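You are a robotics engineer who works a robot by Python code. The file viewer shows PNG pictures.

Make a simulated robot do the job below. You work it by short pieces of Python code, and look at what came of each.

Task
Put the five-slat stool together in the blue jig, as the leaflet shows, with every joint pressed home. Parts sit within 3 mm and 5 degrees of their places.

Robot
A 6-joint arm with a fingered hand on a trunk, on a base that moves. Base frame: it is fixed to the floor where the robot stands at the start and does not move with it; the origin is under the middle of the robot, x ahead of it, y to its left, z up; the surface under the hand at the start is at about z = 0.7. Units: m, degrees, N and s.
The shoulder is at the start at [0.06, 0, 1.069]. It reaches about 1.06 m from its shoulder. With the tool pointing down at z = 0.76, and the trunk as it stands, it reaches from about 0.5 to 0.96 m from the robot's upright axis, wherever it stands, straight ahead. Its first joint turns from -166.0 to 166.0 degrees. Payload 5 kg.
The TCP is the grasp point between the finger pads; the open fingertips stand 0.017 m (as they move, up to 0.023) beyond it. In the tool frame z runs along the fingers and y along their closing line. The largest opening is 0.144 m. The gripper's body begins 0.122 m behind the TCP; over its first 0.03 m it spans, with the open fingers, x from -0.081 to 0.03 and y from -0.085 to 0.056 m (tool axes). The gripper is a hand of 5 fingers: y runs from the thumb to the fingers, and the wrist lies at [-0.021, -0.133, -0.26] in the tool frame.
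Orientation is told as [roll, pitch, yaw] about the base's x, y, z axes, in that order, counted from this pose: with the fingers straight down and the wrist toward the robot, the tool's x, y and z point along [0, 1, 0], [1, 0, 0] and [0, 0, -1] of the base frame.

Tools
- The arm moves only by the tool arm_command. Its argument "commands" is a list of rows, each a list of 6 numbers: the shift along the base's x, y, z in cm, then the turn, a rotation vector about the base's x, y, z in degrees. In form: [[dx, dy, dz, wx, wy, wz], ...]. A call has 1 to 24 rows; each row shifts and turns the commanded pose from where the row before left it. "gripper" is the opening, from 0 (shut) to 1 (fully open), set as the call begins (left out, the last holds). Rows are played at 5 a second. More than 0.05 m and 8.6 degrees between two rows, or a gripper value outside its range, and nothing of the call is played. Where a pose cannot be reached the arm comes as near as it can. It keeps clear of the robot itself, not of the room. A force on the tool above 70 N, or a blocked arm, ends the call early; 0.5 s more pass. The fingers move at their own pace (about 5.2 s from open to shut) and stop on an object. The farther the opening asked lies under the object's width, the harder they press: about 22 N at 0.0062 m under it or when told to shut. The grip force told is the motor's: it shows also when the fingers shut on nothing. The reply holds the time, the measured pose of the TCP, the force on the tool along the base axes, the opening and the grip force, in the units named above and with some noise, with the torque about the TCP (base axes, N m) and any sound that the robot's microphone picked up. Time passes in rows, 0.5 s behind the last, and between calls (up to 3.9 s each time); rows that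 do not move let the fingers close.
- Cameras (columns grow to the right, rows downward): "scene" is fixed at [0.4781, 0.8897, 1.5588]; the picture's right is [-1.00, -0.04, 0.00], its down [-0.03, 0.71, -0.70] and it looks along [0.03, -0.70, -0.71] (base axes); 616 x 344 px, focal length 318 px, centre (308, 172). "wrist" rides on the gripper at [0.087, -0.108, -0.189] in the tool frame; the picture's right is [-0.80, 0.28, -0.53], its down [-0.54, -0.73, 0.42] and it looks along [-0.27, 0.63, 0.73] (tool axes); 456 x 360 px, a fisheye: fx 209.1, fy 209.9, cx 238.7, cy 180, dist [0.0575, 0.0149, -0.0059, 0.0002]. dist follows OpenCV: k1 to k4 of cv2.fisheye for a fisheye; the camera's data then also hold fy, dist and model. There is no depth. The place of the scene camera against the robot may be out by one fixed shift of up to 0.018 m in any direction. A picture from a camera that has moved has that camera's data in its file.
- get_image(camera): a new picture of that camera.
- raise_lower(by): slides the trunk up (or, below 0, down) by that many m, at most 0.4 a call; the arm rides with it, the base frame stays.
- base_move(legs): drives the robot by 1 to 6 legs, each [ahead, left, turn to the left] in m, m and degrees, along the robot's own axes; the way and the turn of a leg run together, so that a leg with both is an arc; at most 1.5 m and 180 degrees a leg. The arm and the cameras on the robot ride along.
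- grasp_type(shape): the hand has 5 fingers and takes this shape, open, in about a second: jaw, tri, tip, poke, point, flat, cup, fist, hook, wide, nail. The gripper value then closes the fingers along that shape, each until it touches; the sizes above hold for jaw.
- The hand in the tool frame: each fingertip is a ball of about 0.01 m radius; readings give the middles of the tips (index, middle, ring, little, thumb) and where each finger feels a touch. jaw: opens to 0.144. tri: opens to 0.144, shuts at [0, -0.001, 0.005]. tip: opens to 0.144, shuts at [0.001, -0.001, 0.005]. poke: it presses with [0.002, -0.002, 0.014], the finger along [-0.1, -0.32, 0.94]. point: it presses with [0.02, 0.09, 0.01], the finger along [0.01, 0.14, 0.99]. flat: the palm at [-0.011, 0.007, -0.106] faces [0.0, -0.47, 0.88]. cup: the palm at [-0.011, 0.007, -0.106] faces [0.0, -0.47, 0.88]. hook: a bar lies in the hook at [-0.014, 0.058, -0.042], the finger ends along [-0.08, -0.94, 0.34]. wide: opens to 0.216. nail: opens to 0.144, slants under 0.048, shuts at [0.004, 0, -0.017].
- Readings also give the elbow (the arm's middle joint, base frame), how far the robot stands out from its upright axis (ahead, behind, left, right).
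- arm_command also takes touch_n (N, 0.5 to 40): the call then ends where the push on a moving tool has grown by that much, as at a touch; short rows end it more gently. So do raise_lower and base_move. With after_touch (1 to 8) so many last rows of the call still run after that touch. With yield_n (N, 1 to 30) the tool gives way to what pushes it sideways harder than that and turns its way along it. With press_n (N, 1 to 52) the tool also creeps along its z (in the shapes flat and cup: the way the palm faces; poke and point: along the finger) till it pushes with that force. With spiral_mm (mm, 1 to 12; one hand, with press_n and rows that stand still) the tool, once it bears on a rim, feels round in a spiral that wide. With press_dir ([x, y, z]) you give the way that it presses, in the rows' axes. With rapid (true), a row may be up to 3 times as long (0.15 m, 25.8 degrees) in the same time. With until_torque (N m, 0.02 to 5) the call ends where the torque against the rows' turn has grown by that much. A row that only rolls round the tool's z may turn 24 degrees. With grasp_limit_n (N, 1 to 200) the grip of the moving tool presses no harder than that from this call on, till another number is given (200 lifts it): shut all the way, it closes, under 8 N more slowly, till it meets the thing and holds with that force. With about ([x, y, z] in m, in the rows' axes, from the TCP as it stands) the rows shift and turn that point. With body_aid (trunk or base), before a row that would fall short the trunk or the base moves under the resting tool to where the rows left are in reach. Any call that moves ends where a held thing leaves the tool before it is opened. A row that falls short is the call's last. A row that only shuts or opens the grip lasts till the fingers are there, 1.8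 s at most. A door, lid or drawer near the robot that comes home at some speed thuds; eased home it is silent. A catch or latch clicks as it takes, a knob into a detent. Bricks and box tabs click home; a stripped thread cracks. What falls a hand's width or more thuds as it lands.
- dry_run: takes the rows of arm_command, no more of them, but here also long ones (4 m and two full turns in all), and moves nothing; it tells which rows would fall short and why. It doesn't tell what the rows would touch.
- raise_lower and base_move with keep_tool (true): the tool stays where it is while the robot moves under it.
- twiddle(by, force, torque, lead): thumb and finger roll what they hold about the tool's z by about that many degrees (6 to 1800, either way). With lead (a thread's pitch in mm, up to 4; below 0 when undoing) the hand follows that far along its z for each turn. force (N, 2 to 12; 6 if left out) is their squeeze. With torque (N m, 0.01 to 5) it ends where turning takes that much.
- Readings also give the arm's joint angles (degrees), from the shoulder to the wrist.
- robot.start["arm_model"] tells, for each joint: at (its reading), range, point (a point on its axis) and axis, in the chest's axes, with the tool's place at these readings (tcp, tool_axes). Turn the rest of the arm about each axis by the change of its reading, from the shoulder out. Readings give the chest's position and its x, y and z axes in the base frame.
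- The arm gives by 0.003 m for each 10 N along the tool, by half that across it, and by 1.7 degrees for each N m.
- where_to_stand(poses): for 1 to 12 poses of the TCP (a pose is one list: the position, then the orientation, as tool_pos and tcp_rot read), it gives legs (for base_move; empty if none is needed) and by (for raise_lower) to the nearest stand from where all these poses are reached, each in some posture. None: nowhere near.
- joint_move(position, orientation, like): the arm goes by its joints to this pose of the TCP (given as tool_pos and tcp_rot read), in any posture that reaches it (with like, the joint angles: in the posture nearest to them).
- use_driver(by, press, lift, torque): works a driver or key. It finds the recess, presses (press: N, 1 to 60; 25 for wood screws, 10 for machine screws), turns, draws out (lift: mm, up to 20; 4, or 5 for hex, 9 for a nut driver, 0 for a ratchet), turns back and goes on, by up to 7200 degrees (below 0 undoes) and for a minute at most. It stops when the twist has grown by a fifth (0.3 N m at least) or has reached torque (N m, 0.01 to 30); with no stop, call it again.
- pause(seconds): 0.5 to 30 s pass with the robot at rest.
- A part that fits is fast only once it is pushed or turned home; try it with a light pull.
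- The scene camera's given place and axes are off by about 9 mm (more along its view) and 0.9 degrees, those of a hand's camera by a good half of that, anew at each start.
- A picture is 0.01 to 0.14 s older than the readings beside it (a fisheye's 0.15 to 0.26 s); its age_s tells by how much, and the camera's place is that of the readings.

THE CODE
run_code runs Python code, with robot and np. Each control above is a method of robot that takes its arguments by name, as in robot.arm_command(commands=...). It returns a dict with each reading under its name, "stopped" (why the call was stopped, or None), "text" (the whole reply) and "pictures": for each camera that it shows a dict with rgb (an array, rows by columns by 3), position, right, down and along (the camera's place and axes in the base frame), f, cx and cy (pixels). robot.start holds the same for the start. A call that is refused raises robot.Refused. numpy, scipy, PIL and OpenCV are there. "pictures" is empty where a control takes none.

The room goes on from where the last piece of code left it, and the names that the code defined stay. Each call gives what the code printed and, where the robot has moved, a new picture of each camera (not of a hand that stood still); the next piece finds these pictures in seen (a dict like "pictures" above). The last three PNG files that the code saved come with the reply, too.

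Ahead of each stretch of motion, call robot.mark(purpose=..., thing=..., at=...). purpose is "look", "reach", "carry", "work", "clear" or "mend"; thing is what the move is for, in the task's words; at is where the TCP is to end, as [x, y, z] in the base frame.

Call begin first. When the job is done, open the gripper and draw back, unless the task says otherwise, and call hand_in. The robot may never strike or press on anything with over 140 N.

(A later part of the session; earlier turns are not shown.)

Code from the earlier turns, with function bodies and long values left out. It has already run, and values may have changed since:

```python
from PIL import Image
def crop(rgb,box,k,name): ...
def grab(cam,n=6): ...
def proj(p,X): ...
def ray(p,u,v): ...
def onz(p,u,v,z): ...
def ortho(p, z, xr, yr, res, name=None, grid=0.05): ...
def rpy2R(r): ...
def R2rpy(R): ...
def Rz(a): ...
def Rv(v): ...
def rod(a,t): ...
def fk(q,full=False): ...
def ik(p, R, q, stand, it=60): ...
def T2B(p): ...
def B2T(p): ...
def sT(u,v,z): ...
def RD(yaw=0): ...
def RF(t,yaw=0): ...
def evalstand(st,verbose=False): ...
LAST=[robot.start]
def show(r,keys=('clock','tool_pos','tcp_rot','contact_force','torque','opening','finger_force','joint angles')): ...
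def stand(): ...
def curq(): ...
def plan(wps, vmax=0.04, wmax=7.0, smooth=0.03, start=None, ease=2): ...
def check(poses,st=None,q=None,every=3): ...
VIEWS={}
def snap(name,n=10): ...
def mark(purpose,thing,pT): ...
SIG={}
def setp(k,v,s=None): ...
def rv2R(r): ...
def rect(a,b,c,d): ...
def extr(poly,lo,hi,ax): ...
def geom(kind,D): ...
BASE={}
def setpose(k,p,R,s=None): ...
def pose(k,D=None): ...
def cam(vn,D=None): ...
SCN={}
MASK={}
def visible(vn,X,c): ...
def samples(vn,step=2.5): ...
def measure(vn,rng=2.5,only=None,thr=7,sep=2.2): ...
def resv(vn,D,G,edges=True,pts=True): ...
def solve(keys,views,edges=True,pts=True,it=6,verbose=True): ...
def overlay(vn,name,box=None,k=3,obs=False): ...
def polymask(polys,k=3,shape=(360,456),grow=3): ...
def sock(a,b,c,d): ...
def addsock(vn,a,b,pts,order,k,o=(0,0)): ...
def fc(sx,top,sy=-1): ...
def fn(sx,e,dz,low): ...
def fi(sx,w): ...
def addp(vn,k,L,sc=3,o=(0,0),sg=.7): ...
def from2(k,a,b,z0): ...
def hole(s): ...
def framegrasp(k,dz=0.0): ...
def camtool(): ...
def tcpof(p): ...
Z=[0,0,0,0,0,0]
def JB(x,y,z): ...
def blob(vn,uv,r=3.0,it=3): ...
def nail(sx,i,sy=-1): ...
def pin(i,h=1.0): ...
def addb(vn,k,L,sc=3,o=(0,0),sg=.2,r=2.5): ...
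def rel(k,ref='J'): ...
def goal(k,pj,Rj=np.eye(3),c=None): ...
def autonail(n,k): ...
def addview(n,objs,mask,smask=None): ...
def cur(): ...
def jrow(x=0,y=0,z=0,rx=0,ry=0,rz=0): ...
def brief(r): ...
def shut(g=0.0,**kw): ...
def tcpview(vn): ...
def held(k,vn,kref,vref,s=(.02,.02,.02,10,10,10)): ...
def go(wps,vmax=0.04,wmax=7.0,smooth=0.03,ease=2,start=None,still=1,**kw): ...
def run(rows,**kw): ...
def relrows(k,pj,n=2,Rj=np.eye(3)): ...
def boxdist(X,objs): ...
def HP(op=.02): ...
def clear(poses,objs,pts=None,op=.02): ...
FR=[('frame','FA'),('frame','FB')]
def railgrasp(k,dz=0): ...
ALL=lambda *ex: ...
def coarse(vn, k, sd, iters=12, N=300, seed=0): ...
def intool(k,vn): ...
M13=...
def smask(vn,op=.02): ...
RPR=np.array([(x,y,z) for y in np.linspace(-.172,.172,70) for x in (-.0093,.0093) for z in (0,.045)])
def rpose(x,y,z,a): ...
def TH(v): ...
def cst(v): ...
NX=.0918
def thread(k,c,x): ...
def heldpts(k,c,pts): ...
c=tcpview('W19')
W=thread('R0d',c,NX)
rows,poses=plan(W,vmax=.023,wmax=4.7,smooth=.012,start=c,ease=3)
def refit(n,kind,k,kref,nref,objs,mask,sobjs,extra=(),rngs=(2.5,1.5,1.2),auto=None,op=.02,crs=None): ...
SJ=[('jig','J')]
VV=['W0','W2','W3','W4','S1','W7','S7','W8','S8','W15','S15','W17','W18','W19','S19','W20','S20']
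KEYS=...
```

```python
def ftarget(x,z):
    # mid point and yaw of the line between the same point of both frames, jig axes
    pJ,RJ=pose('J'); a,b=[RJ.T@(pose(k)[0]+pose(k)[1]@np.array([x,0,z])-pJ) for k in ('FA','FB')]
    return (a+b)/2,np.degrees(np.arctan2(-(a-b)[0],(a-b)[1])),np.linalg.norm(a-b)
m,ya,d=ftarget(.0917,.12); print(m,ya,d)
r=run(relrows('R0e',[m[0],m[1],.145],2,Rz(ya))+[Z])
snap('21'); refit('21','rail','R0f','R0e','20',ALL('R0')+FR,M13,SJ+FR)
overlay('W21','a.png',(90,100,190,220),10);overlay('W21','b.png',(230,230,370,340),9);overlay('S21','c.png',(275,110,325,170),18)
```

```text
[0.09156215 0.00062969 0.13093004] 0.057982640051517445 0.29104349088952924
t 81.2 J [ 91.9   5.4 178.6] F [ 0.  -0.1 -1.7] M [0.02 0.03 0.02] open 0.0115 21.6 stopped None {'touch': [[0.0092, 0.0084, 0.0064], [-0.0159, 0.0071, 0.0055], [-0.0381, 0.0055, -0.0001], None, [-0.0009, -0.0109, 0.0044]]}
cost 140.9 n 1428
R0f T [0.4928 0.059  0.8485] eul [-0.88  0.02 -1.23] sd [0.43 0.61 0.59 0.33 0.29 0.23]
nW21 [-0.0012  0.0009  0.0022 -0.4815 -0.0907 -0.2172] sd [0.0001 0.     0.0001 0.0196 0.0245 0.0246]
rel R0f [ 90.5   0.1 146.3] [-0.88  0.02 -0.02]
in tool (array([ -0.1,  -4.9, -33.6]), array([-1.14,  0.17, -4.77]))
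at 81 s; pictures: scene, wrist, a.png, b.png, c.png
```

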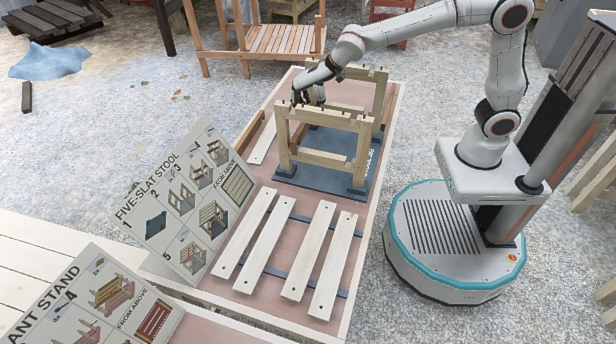

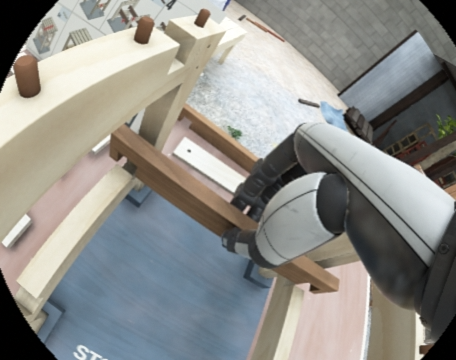

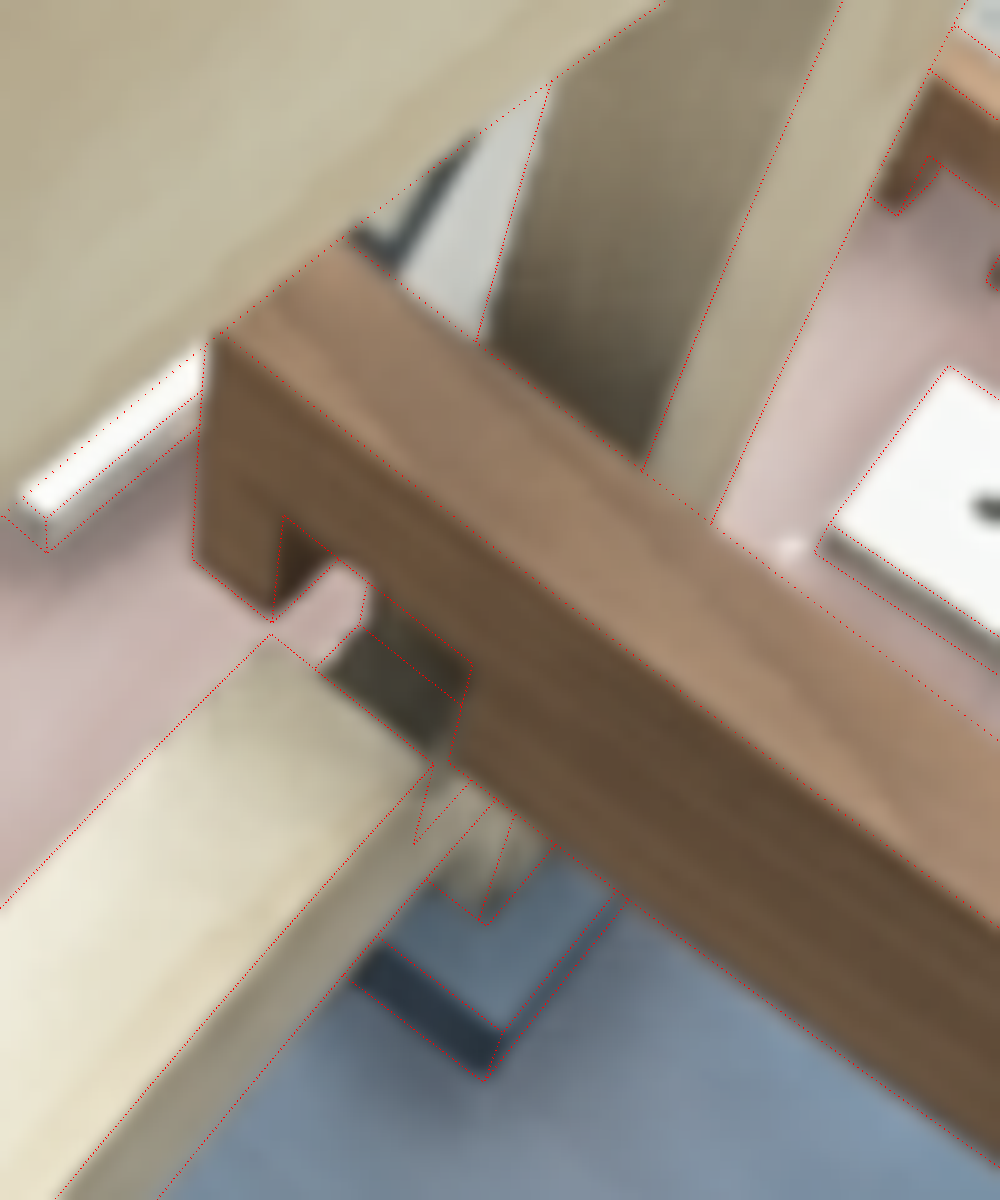

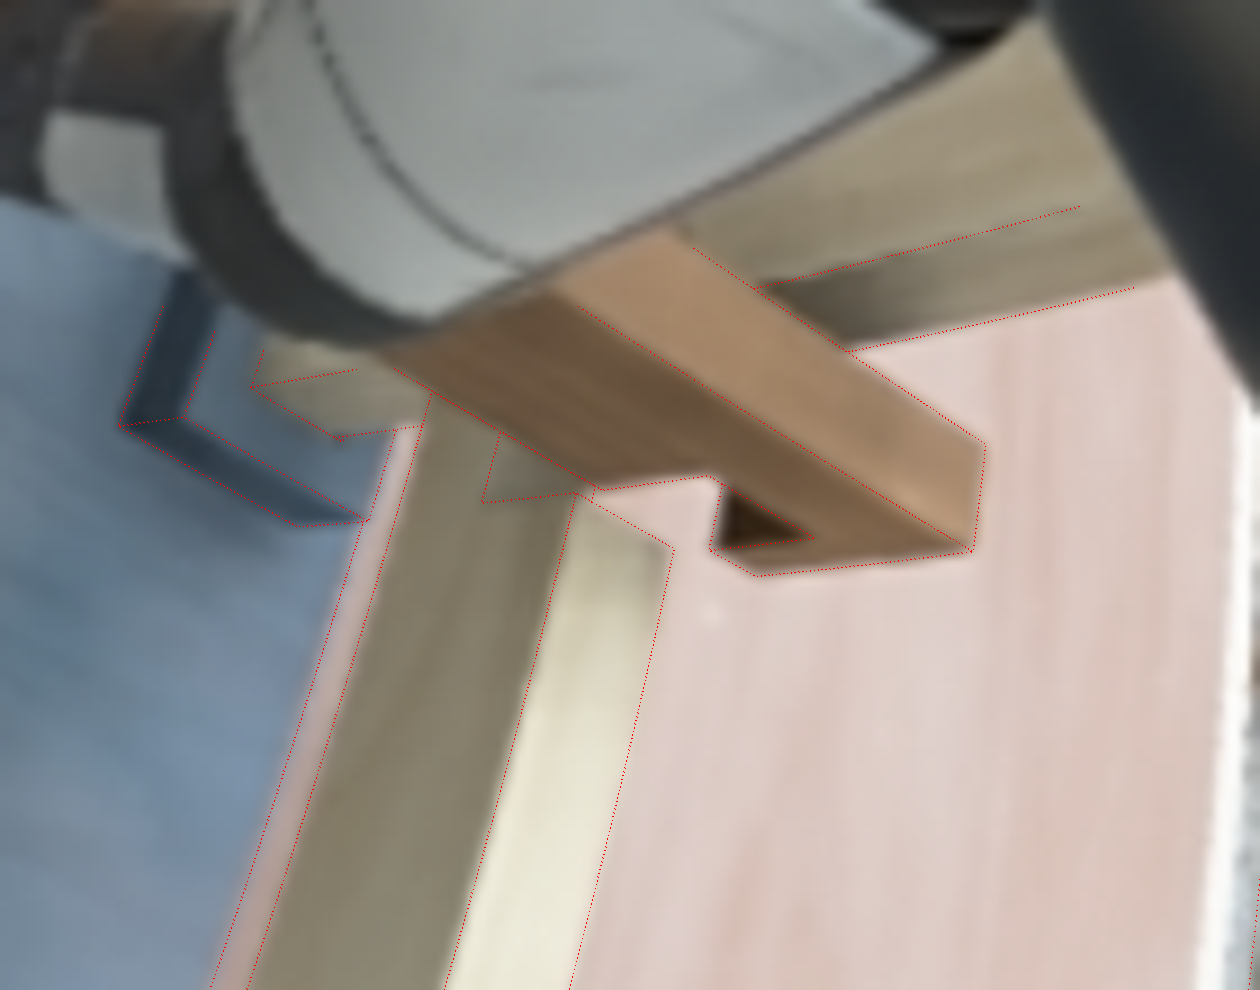

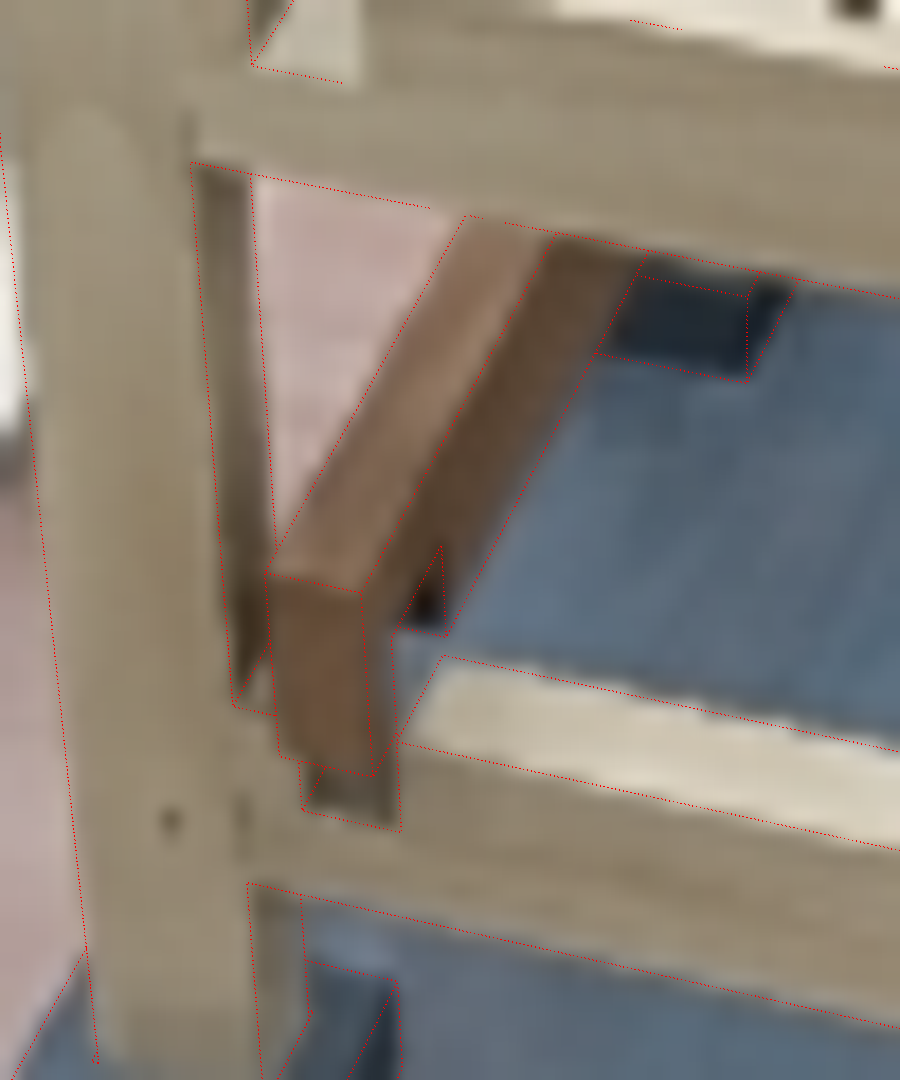

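```python
r=brief(robot.pause(seconds=0.5))
snap('21'); refit('21','rail','R0f','R0e','20',ALL('R0')+FR,M13,SJ+FR)
```

```text
t 81.7 J [ 91.8   5.3 178.9] F [-0.1  0.3 -1.1] M [ 0.02 -0.04  0.02] open 0.0115 22.3 stopped None {'touch': [[0.0091, 0.0094, 0.0065], [-0.0149, 0.0075, 0.0056], [-0.0382, 0.0053, -0.0008], None, [-0.0004, -0.0111, 0.0045]]}
cost 124.3 n 1435
R0f T [0.4934 0.059  0.848 ] eul [-0.17  0.15 -1.1 ] sd [0.42 0.58 0.59 0.32 0.29 0.22]
nW21 [-0.0004  0.0006  0.0012  0.08    0.0106 -0.1334] sd [0.0001 0.     0.0001 0.0198 0.0239 0.0239]
rel R0f [ 91.    0.1 145.8] [-0.17  0.15  0.12]
in tool (array([ -0.3,  -5.1, -33.2]), array([-0.94,  0.1 , -4.67]))
at 82 s; pictures: scene, wrist
```

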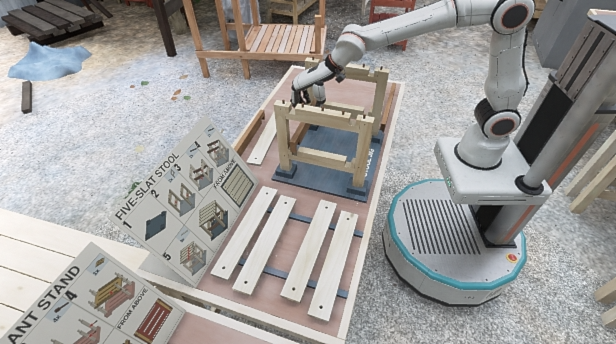

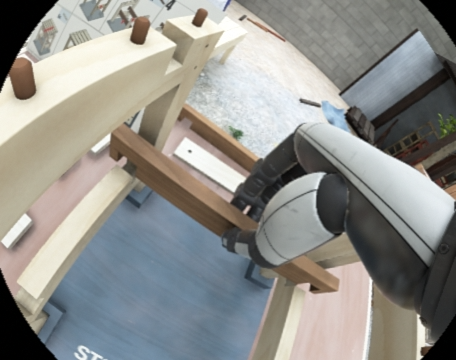

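```python
r=brief(robot.arm_command(commands=[jrow(.2,.2,-3)]*2+[jrow(z=-3)]*15,touch_n=4))
snap('22'); refit('22','rail','R0g','R0f','21',ALL('R0')+FR,M13,SJ+FR,rngs=(4,2.5,1.5,1.2))
overlay('W22','a.png')
```

```text
t 84.4 J [ 92.    5.7 151.4] F [ 0.4  0.1 -1.4] M [-0.    0.01 -0.04] open 0.0114 22.0 stopped stopped in row 11: the force on the tool changed by as much as was asked; the commanded pose now lies on the row's line, as far along as the tool got {'touch': [[0.008, 0.0098, 0.0057], [-0.0158, 0.0068, 0.0053], [-0.0378, 0.0062, -0.0007], None, [-0.0003, -0.0118, 0.0042]], 'stopped in row 11': "the force on the tool changed by as much as was asked; the commanded pose now lies on the row's line, as far along as the tool got"}
cost 133.1 n 1373
R0g T [0.4935 0.0595 0.8217] eul [-0.39  0.4  -0.87] sd [0.42 0.65 0.55 0.33 0.29 0.23]
nW22 [-0.0004  0.0018  0.0013  0.0937 -0.0286 -0.1444] sd [0.0001 0.     0.     0.0224 0.0247 0.0244]
rel R0g [ 91.2   0.7 119.4] [-0.39  0.4   0.34]
in tool (array([ -0.2,  -5.3, -33.3]), array([-1.16,  0.34, -4.4 ]))
at 84 s; pictures: scene, wrist, a.png
```

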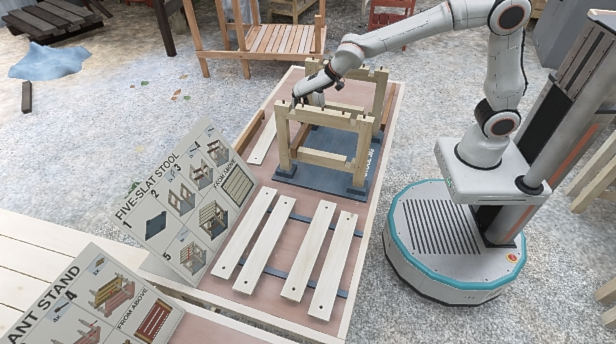

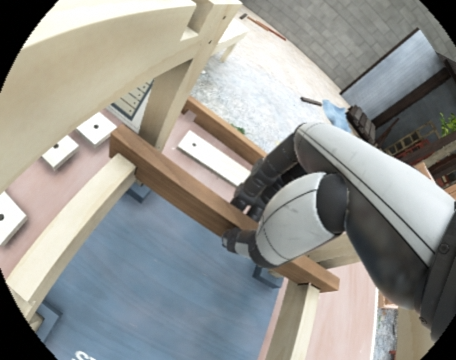

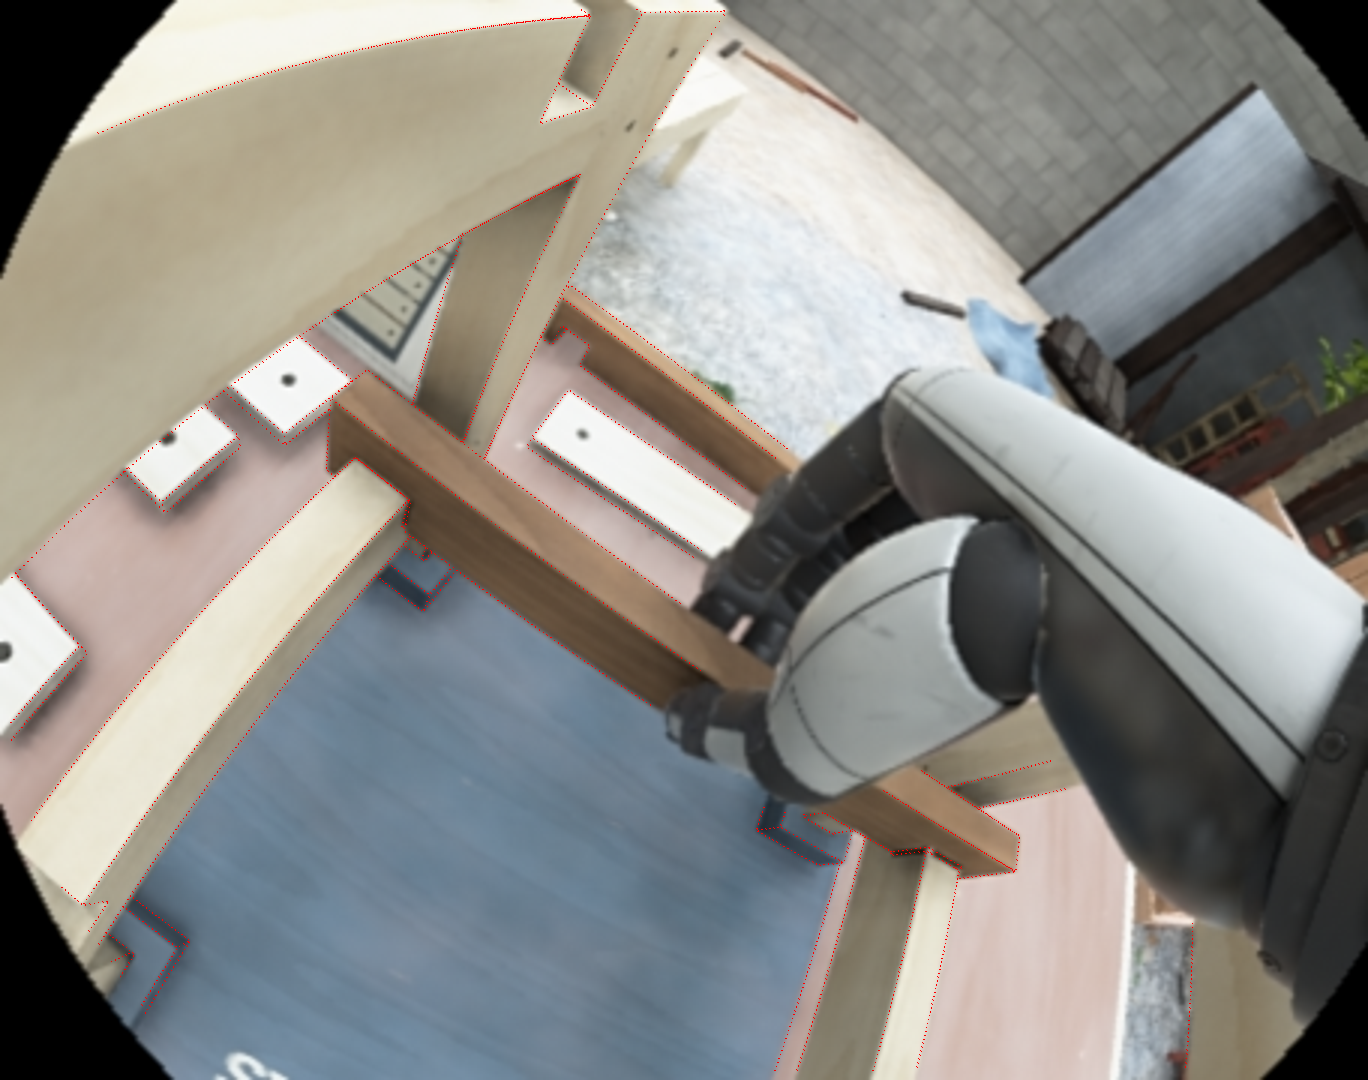

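```python
def zoom(vn,boxes,name,k=12,gain=True):
    ims=[]
    for b in boxes:
        im=Image.fromarray(VIEWS[vn]['rgb']).crop(b); im=np.array(im.resize((im.width*k,im.height*k),Image.BICUBIC)); ims.append(im)
    im=np.hstack(ims)
    if gain: im=(255*(im/255.)**.75).astype(np.uint8)
    Image.fromarray(im).save(name)
w=grab('wrist',20); VIEWS['W22']['rgb']=w['rgb']
zoom('W22',[(100,130,155,190),(280,250,345,310)],'a.png')
overlay('S22','b.png',(275,110,325,170),18)
```

```text
at 84 s; pictures: a.png, b.png
```

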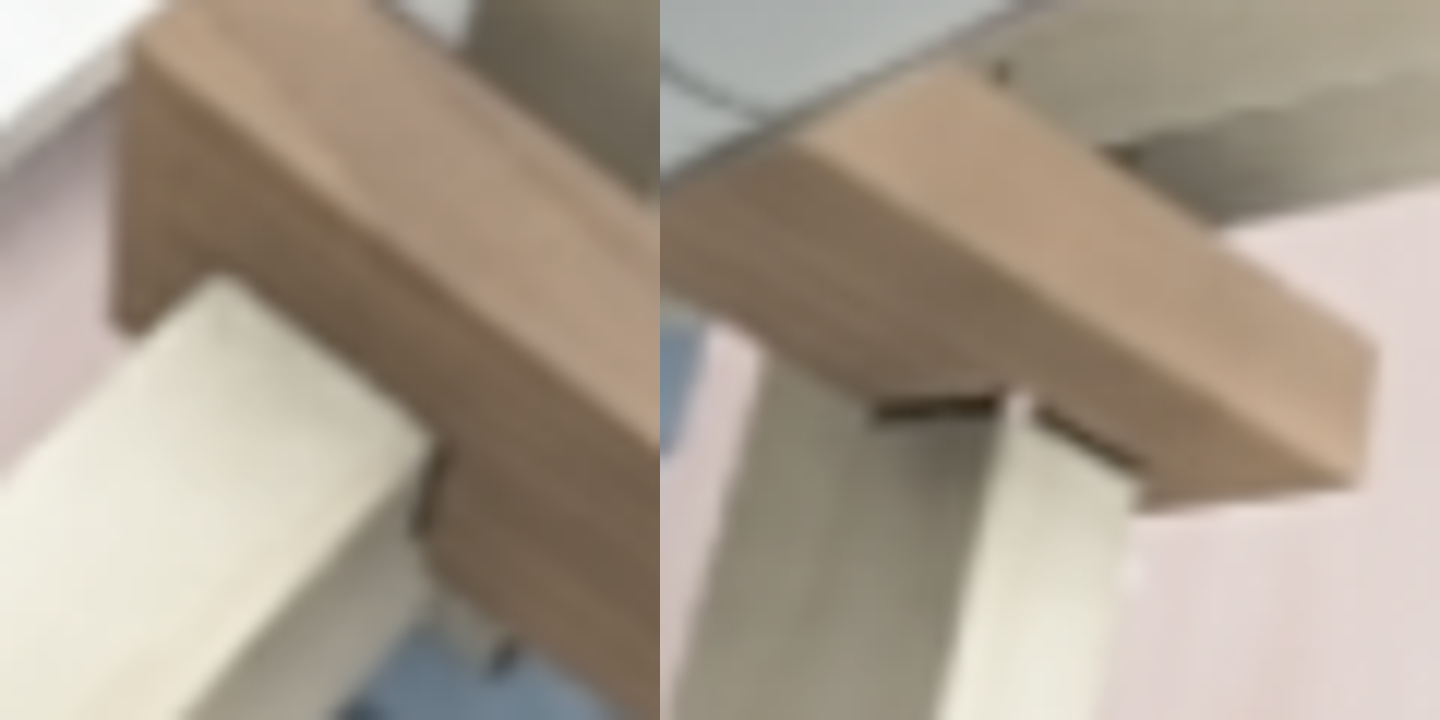

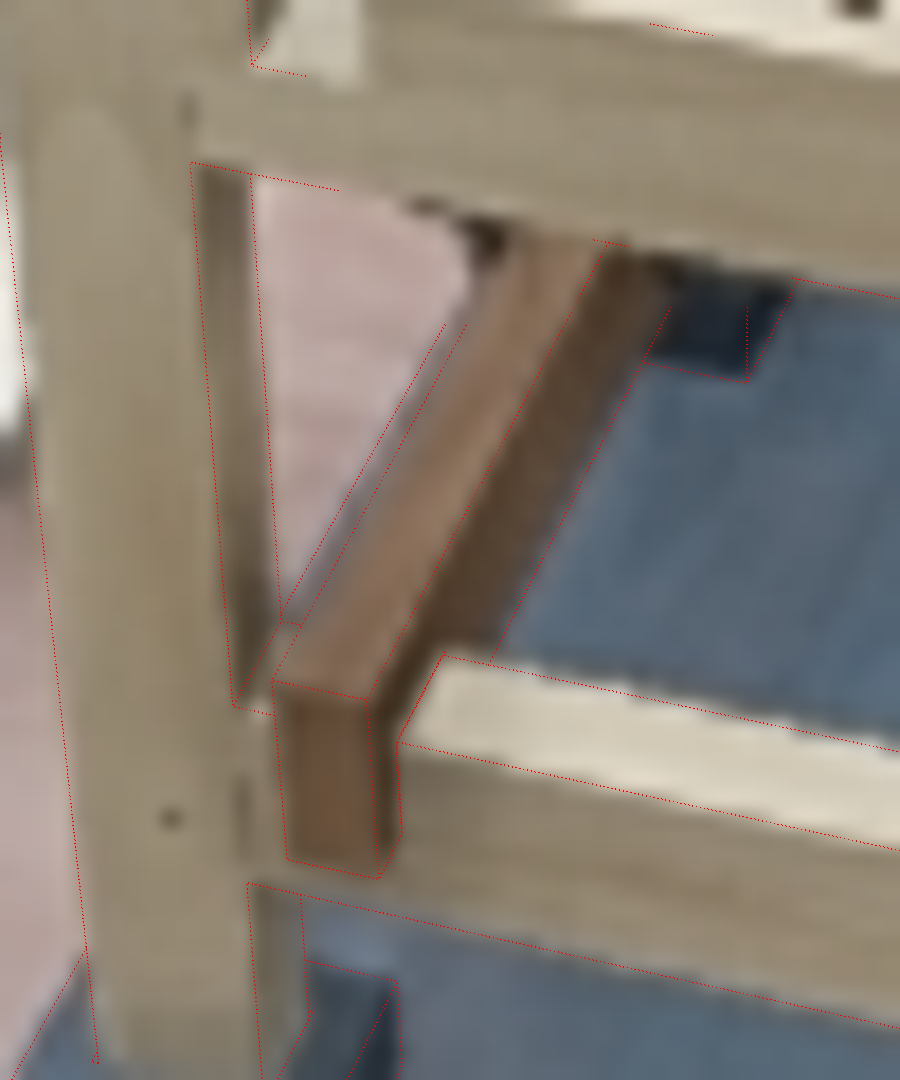

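```python
r=brief(robot.arm_command(commands=[jrow(.5,0,0,.3,-.2,-.3)]+[jrow(z=-1.5)]*3+[jrow(z=-3)]*7,touch_n=4))
snap('23'); refit('23','rail','R0h','R0g','22',ALL('R0')+FR,M13,SJ+FR,rngs=(4,2.5,1.5,1.2))
zoom('W23',[(100,130,155,190),(280,250,345,310)],'a.png')
```

```text
t 85.8 J [ 92.8   5.6 152.2] F [-0.4 -0.  -1.2] M [-0.04  0.01 -0.04] open 0.0114 21.7 stopped stopped in row 4: the force on the tool changed by as much as was asked; the commanded pose now lies on the row's line, as far along as the tool got {'touch': [[0.0087, 0.0088, 0.0057], [-0.0164, 0.0066, 0.0049], [-0.0374, 0.0057, 0.0002], None, [-0.0005, -0.012, 0.0046]], 'stopped in row 4': "the force on the tool changed by as much as was asked; the commanded pose now lies on the row's line, as far along as the tool got"}
cost 139.4 n 1366
R0h T [0.4945 0.0589 0.8216] eul [-0.24  0.2  -0.45] sd [0.41 0.63 0.54 0.32 0.29 0.22]
nW23 [ 0.0019  0.0002  0.0015  0.0602 -0.0996 -0.0003] sd [0.0001 0.     0.     0.0225 0.0251 0.0248]
rel R0h [ 92.2   0.1 119.4] [-0.24  0.2   0.76]
in tool (array([ -0.2,  -6. , -33.3]), array([-1.57,  0.4 , -3.97]))
at 86 s; pictures: scene, wrist, a.png
```

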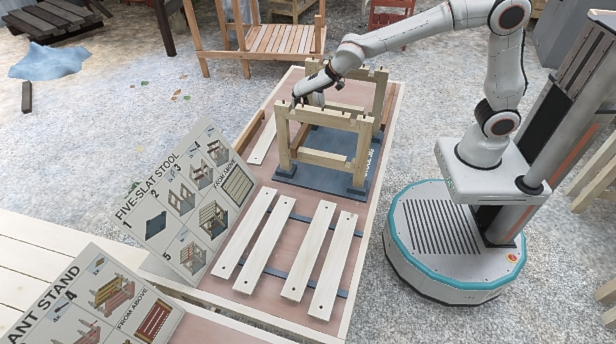

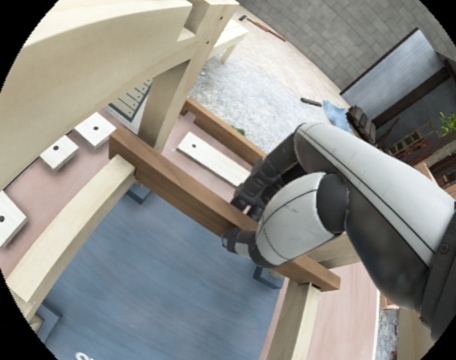

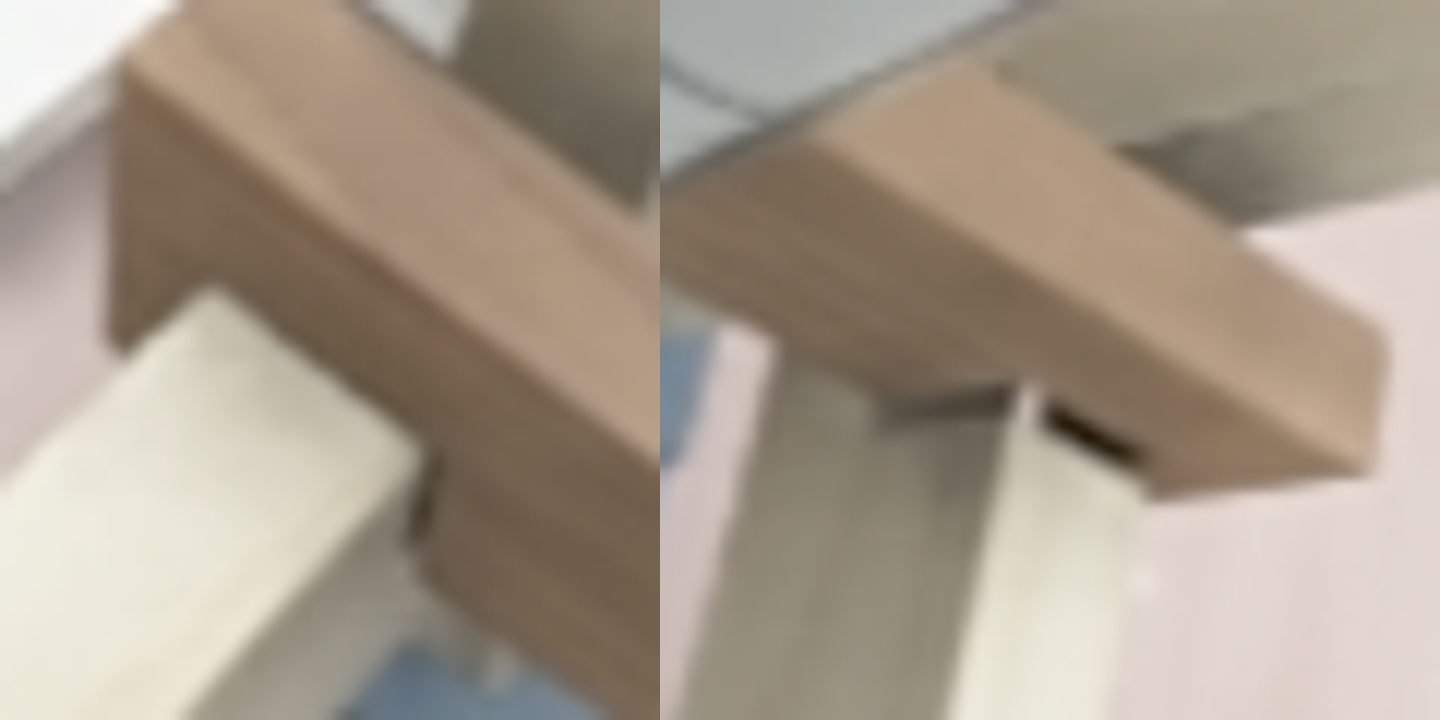

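```python
r=brief(robot.arm_command(commands=[jrow(-.5,.2,.7,0,0,-.5),jrow(-.4,.1,0,0,0,-.4),Z]+[jrow(z=-1.5)]*3+[jrow(z=-3)]*7,touch_n=4))
snap('24'); refit('24','rail','R0i','R0h','23',ALL('R0')+FR,M13,SJ+FR,rngs=(4,2.5,1.5,1.2))
zoom('W24',[(100,130,155,190),(280,250,345,310)],'a.png')
```

```text
t 89.2 J [ 91.5   5.4 129.9] F [-0.3 -1.4  0.7] M [ 0.01  0.01 -0.07] open 0.0128 22.2 stopped stopped in row 13: the force on the tool changed by as much as was asked; the commanded pose now lies on the row's line, as far along as the tool got {'touch': [[0.0084, 0.0082, 0.005], [-0.0138, 0.0065, 0.0048], [-0.0393, 0.0063, 0.0001], None, [-0.0002, -0.0109, 0.0039]], 'stopped in row 13': "the force on the tool changed by as much as was asked; the commanded pose now lies on the row's line, as far along as the tool got"}
cost 136.6 n 1279
R0i T [0.4939 0.0599 0.7992] eul [ 0.04 -0.71 -1.08] sd [0.46 0.54 0.66 0.38 0.31 0.26]
nW24 [ 0.0003 -0.0009  0.0006 -0.029  -0.0435 -0.1471] sd [0.0002 0.     0.0001 0.0251 0.0288 0.0253]
rel R0i [91.6  1.1 97. ] [ 0.04 -0.71  0.13]
in tool (array([  0.1,  -5.1, -33. ]), array([-1.23, -0.6 , -3.56]))
at 89 s; pictures: scene, wrist, a.png
```

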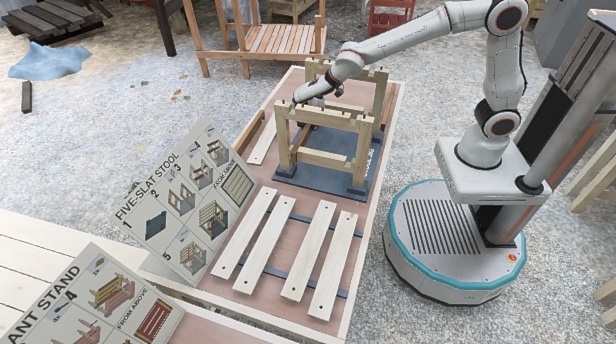

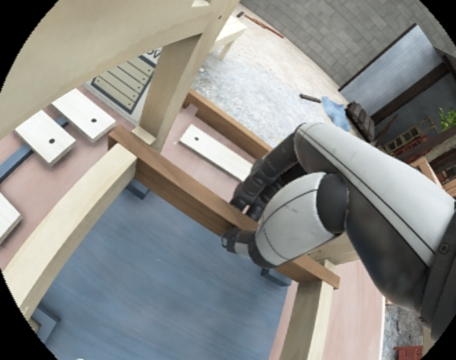

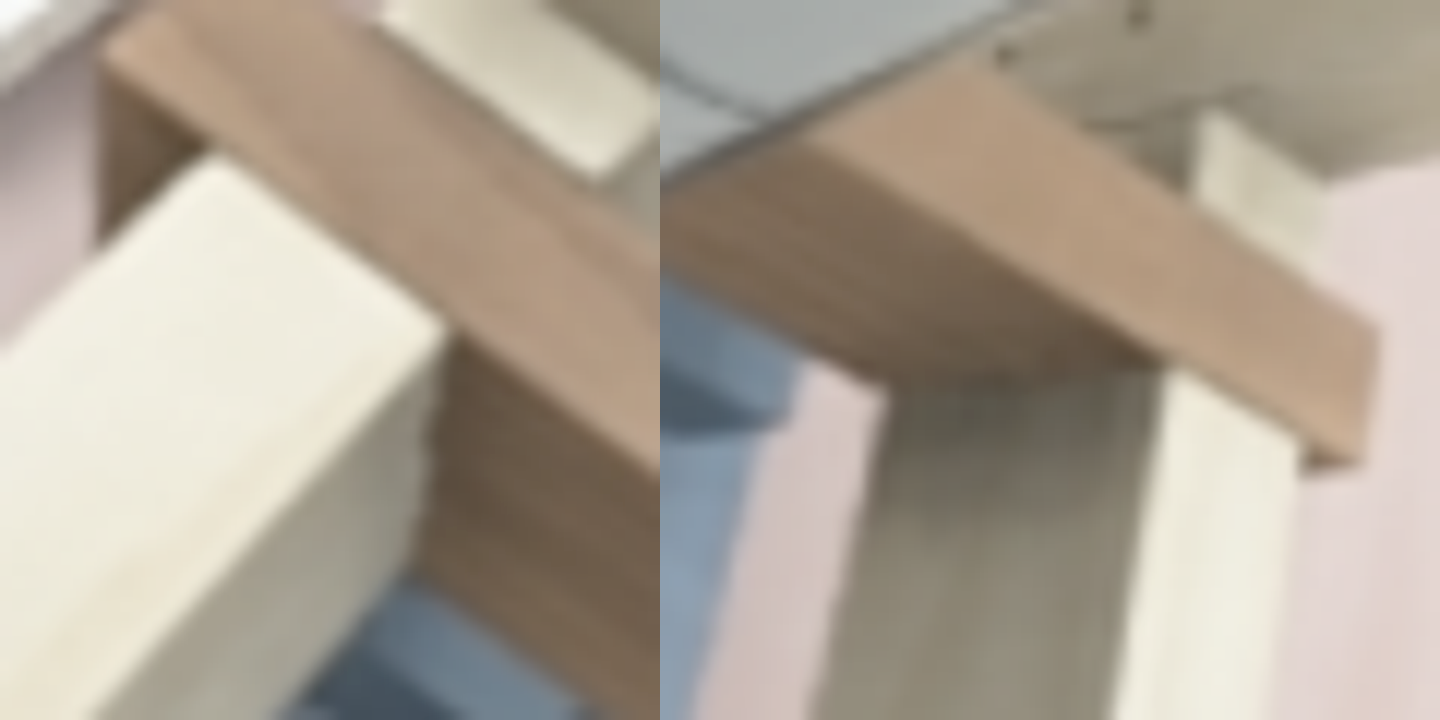

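```python
mark('work','first low rail',B2T(cur()[0]))
r=brief(robot.arm_command(commands=[jrow(z=-1.7)]*5+[Z,Z,Z])); print(r['fingertips'])
snap('25'); refit('25','rail','R0j','R0i','24',ALL('R0')+FR,M13,SJ+FR,rngs=(2.5,1.5,1.2))
zoom('W25',[(100,130,155,190),(280,250,345,310)],'a.png')
```

```text
t 90.9 J [ 91.6   5.3 129.4] F [-2.7 -0.  11.9] M [-0.02  0.04  0.01] open 0.0122 22.0 stopped None {'touch': [[0.0081, 0.0098, 0.0051], [-0.0154, 0.0063, 0.0048], [-0.0389, 0.0055, -0.0002], None, [0.0003, -0.0112, 0.0037]]}
[[0.009, 0.0162, 0.0046], [-0.015, 0.0153, 0.0054], [-0.0388, 0.0144, -0.0006], [-0.0599, 0.0129, -0.0169], [0.0, -0.0186, 0.0033]]
cost 129.9 n 1275
R0j T [0.4938 0.0598 0.7989] eul [-0.03 -0.13 -1.17] sd [0.46 0.54 0.65 0.37 0.31 0.26]
nW25 [ 0.0004  0.001   0.0016  0.0874 -0.0412 -0.105 ] sd [0.0002 0.     0.0001 0.0253 0.0282 0.0247]
rel R0j [91.4  1.  96.7] [-0.03 -0.13  0.05]
in tool (array([ -0.3,  -5.1, -32.6]), array([-1.33,  0.26, -3.77]))
at 91 s; pictures: scene, wrist, a.png
```

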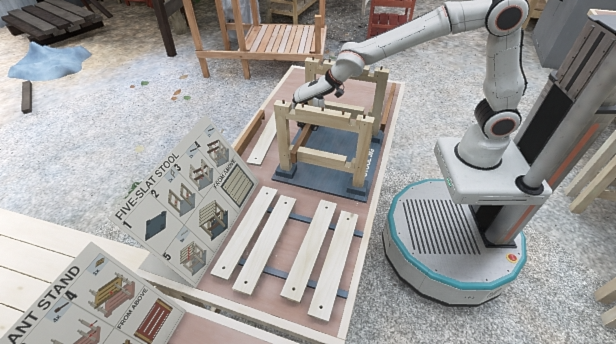

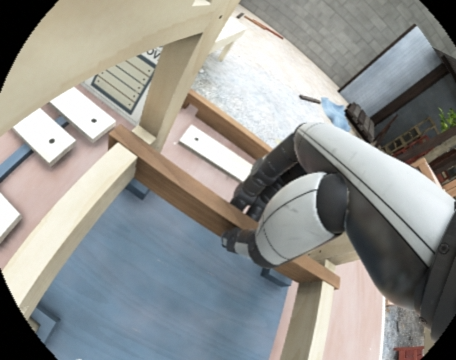

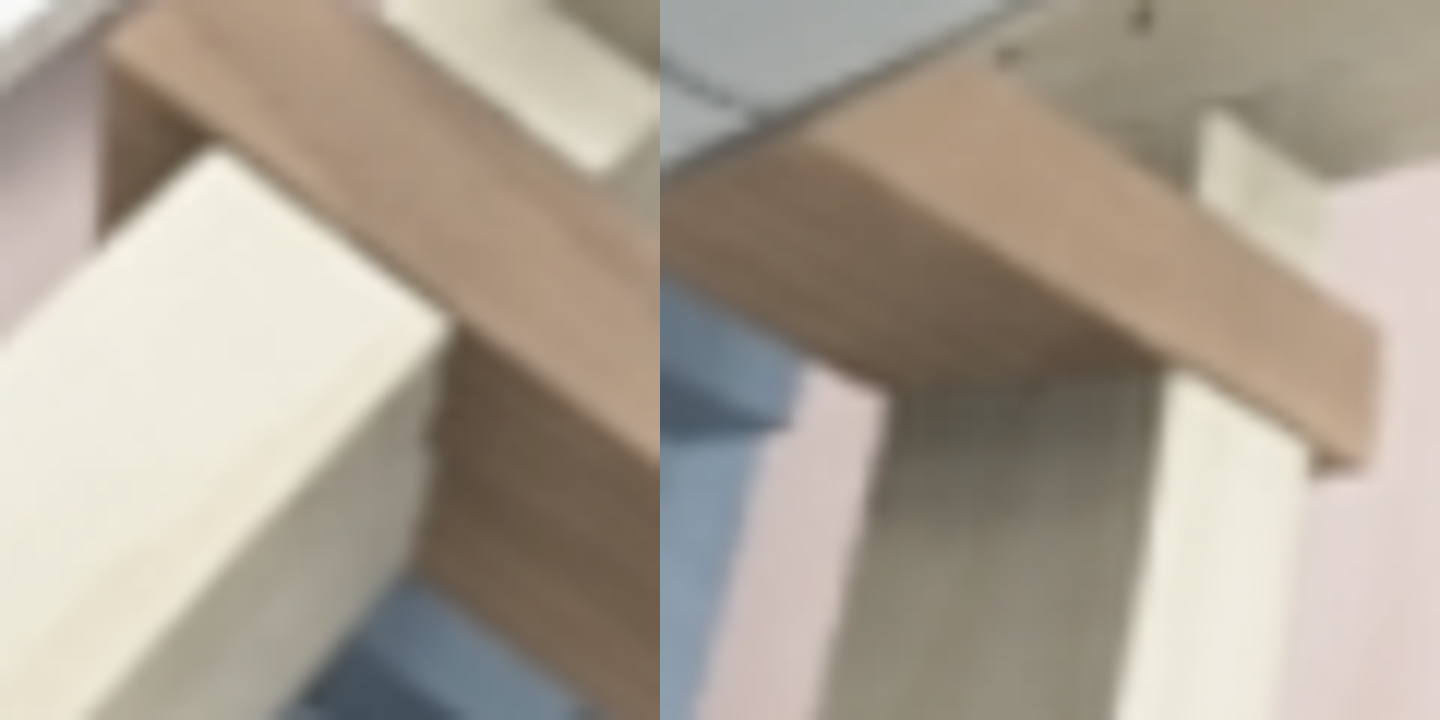

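```python
r=brief(robot.arm_command(commands=[jrow(.3,0,-2)]*4+[Z,Z,Z])); print(r['fingertips'])
r=brief(robot.arm_command(commands=[jrow(-.3,0,4)]*4+[jrow(z=2)]*2+[Z,Z,Z])); print(r['fingertips'])
snap('26'); refit('26','rail','R0k','R0j','25',ALL('R0')+FR,M13,SJ+FR,rngs=(2.5,1.5,1.2))
zoom('W26',[(100,130,155,190),(280,250,345,310)],'a.png')
```

```text
t 92.4 J [ 93.2   7.8 121.3] F [-5.3  0.1 15.2] M [-0.05  0.08 -0.  ] open 0.0122 21.8 stopped None {'touch': [[0.0088, 0.0084, 0.0049], [-0.015, 0.0067, 0.0046], [-0.0377, 0.0034, -0.0013], None, [-0.0006, -0.0115, 0.005]]}
[[0.0088, 0.0147, 0.0054], [-0.0148, 0.0129, 0.0044], [-0.0392, 0.0131, -0.0011], [-0.0599, 0.0129, -0.0169], [-0.0012, -0.0203, 0.0051]]
t 94.4 J [ 91.7   7.4 133.6] F [ 0.4 -1.2 -2.1] M [-0.04 -0.02  0.1 ] open 0.012 21.7 stopped None {'touch': [[0.0098, 0.0089, 0.0046], [-0.0153, 0.0065, 0.0055], [-0.0393, 0.0056, -0.0005], [-0.0602, 0.0048, -0.0166], [-0.0002, -0.0114, 0.0049]]}
[[0.009, 0.0161, 0.0062], [-0.0165, 0.0151, 0.0051], [-0.0396, 0.0138, -0.001], [-0.0599, 0.0129, -0.0169], [-0.0008, -0.0197, 0.0044]]
cost 138.8 n 1289
R0k T [0.4925 0.0599 0.8101] eul [ 0.74  1.65 -1.26] sd [0.41 0.56 0.53 0.3  0.29 0.23]
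nW26 [-0.0003  0.0001  0.0007  0.0789 -0.0618  0.201 ] sd [0.0001 0.     0.0001 0.0237 0.0271 0.0249]
rel R0k [ 90.1   1.1 107.9] [ 0.74  1.65 -0.05]
in tool (array([ -0.8,  -5.1, -26.2]), array([-0.52,  1.79, -3.97]))
at 94 s; pictures: scene, wrist, a.png
```

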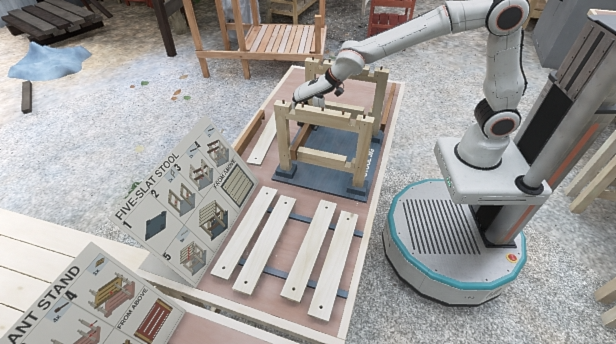

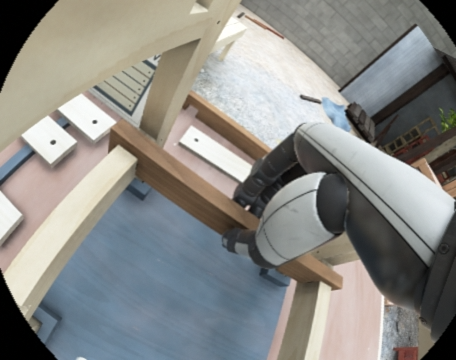

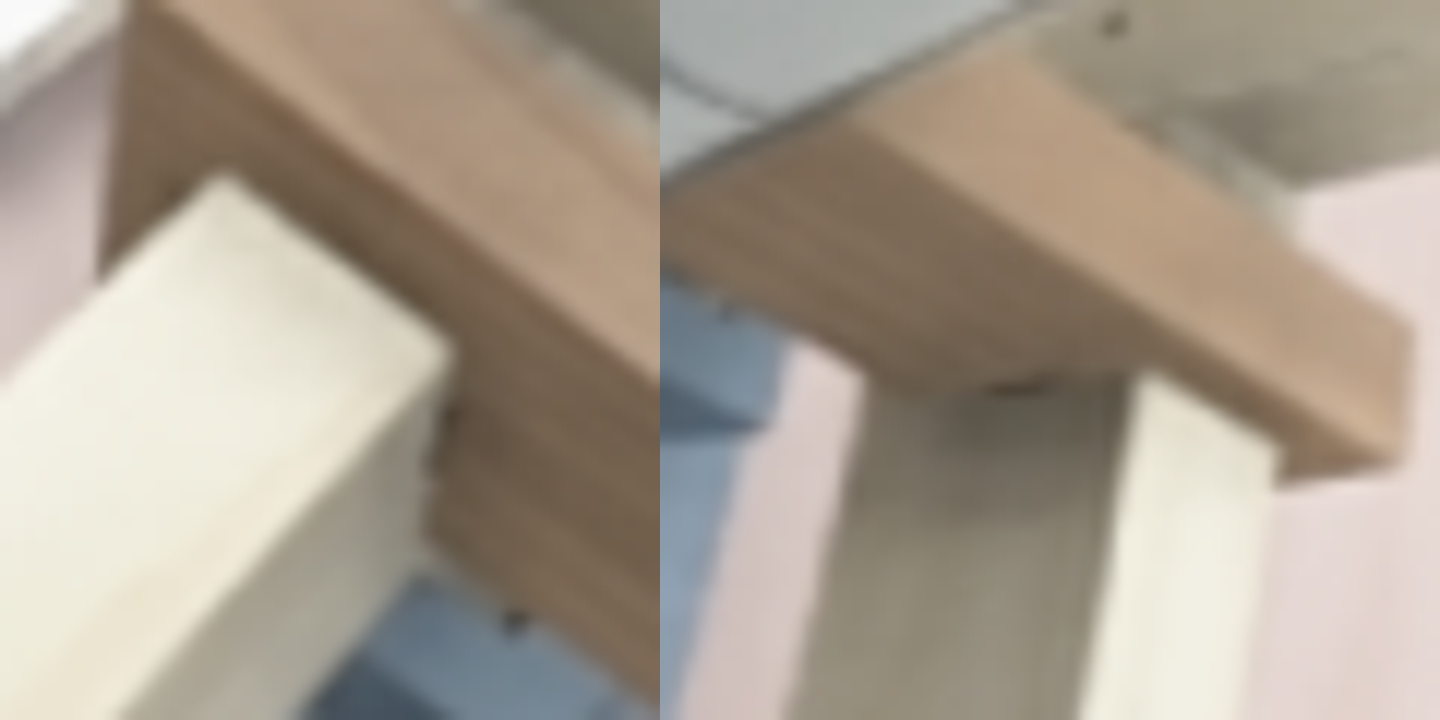

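```python
r=brief(robot.arm_command(commands=[jrow(z=-3)]*5,touch_n=8))
r=brief(robot.arm_command(commands=[Z],gripper=0.21)); print(r['fingertips'])
def tipsmid():
    f=np.array(LAST[0]['fingertips']); return (f[0]+f[1])/2+[0,0,.009]
def presspose(x,y,ztop,R,dz=.003):
    return JB(x,y,pose('J')[0][2]+ztop+dz)-R@tipsmid(),R
p0,Rc=cur(); pp=presspose(.0915,0.001,.1415,Rc); print(pose('J')[1].T@(pp[0]-pose('J')[0]))
up=p0.copy(); up[2]=pp[0][2]+.005
rows,poses=plan([(up,Rc),(pp[0]+[0,0,.003],Rc),pp],vmax=.015,smooth=.005,ease=0); print(clear(poses,FR,op=.03)[0])
r=run(rows)
r=brief(robot.arm_command(commands=[Z]*5,press_n=40)); print(r['fingertips'])
```

```text
t 96.2 J [ 90.3   5.9 121.7] F [ 0.4 -0.3  1.2] M [-0.03 -0.02  0.11] open 0.012 21.5 stopped stopped in row 5: the force on the tool changed by as much as was asked; the commanded pose now lies on the row's line, as far along as the tool got {'touch': [[0.0089, 0.01, 0.0053], [-0.0146, 0.0067, 0.005], [-0.0396, 0.0059, -0.0007], None, [-0.001, -0.0113, 0.0039]], 'stopped in row 5': "the force on the tool changed by as much as was asked; the commanded pose now lies on the row's line, as far along as the tool got"}
t 97.5 J [ 90.2   6.1 121.3] F [ 0.  -0.4  0.6] M [-0.03 -0.01 -0.01] open 0.0289 0.0 stopped None {}
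[[0.009, 0.0249, 0.0062], [-0.0153, 0.0248, 0.0055], [-0.0386, 0.0253, -0.0002], [-0.0598, 0.028, -0.0178], [-0.0002, -0.0266, 0.0047]]
[0.06648689 0.00227941 0.15936014]
[25. 31. 38. 40. 39.]
t 98.9 J [ 68.    0.3 160.8] F [-0.5 -0.1  0.1] M [ 0.01  0.   -0.02] open 0.0289 0.0 stopped None {}
t 100.4 J [ 72.2   2.8 154.6] F [-0.3 -0.5 21.3] M [ 0.14 -0.7   0.  ] open 0.0291 0.0 stopped None {'touch': [[0.0131, 0.0213, 0.0164], [-0.02, 0.018, 0.0151], None, None, None]}
[[0.0083, 0.0217, 0.0039], [-0.0157, 0.0224, 0.0041], [-0.0386, 0.0253, -0.0002], [-0.0592, 0.0291, -0.0173], [-0.0001, -0.0255, 0.0054]]
at 100 s; pictures: scene, wrist
```

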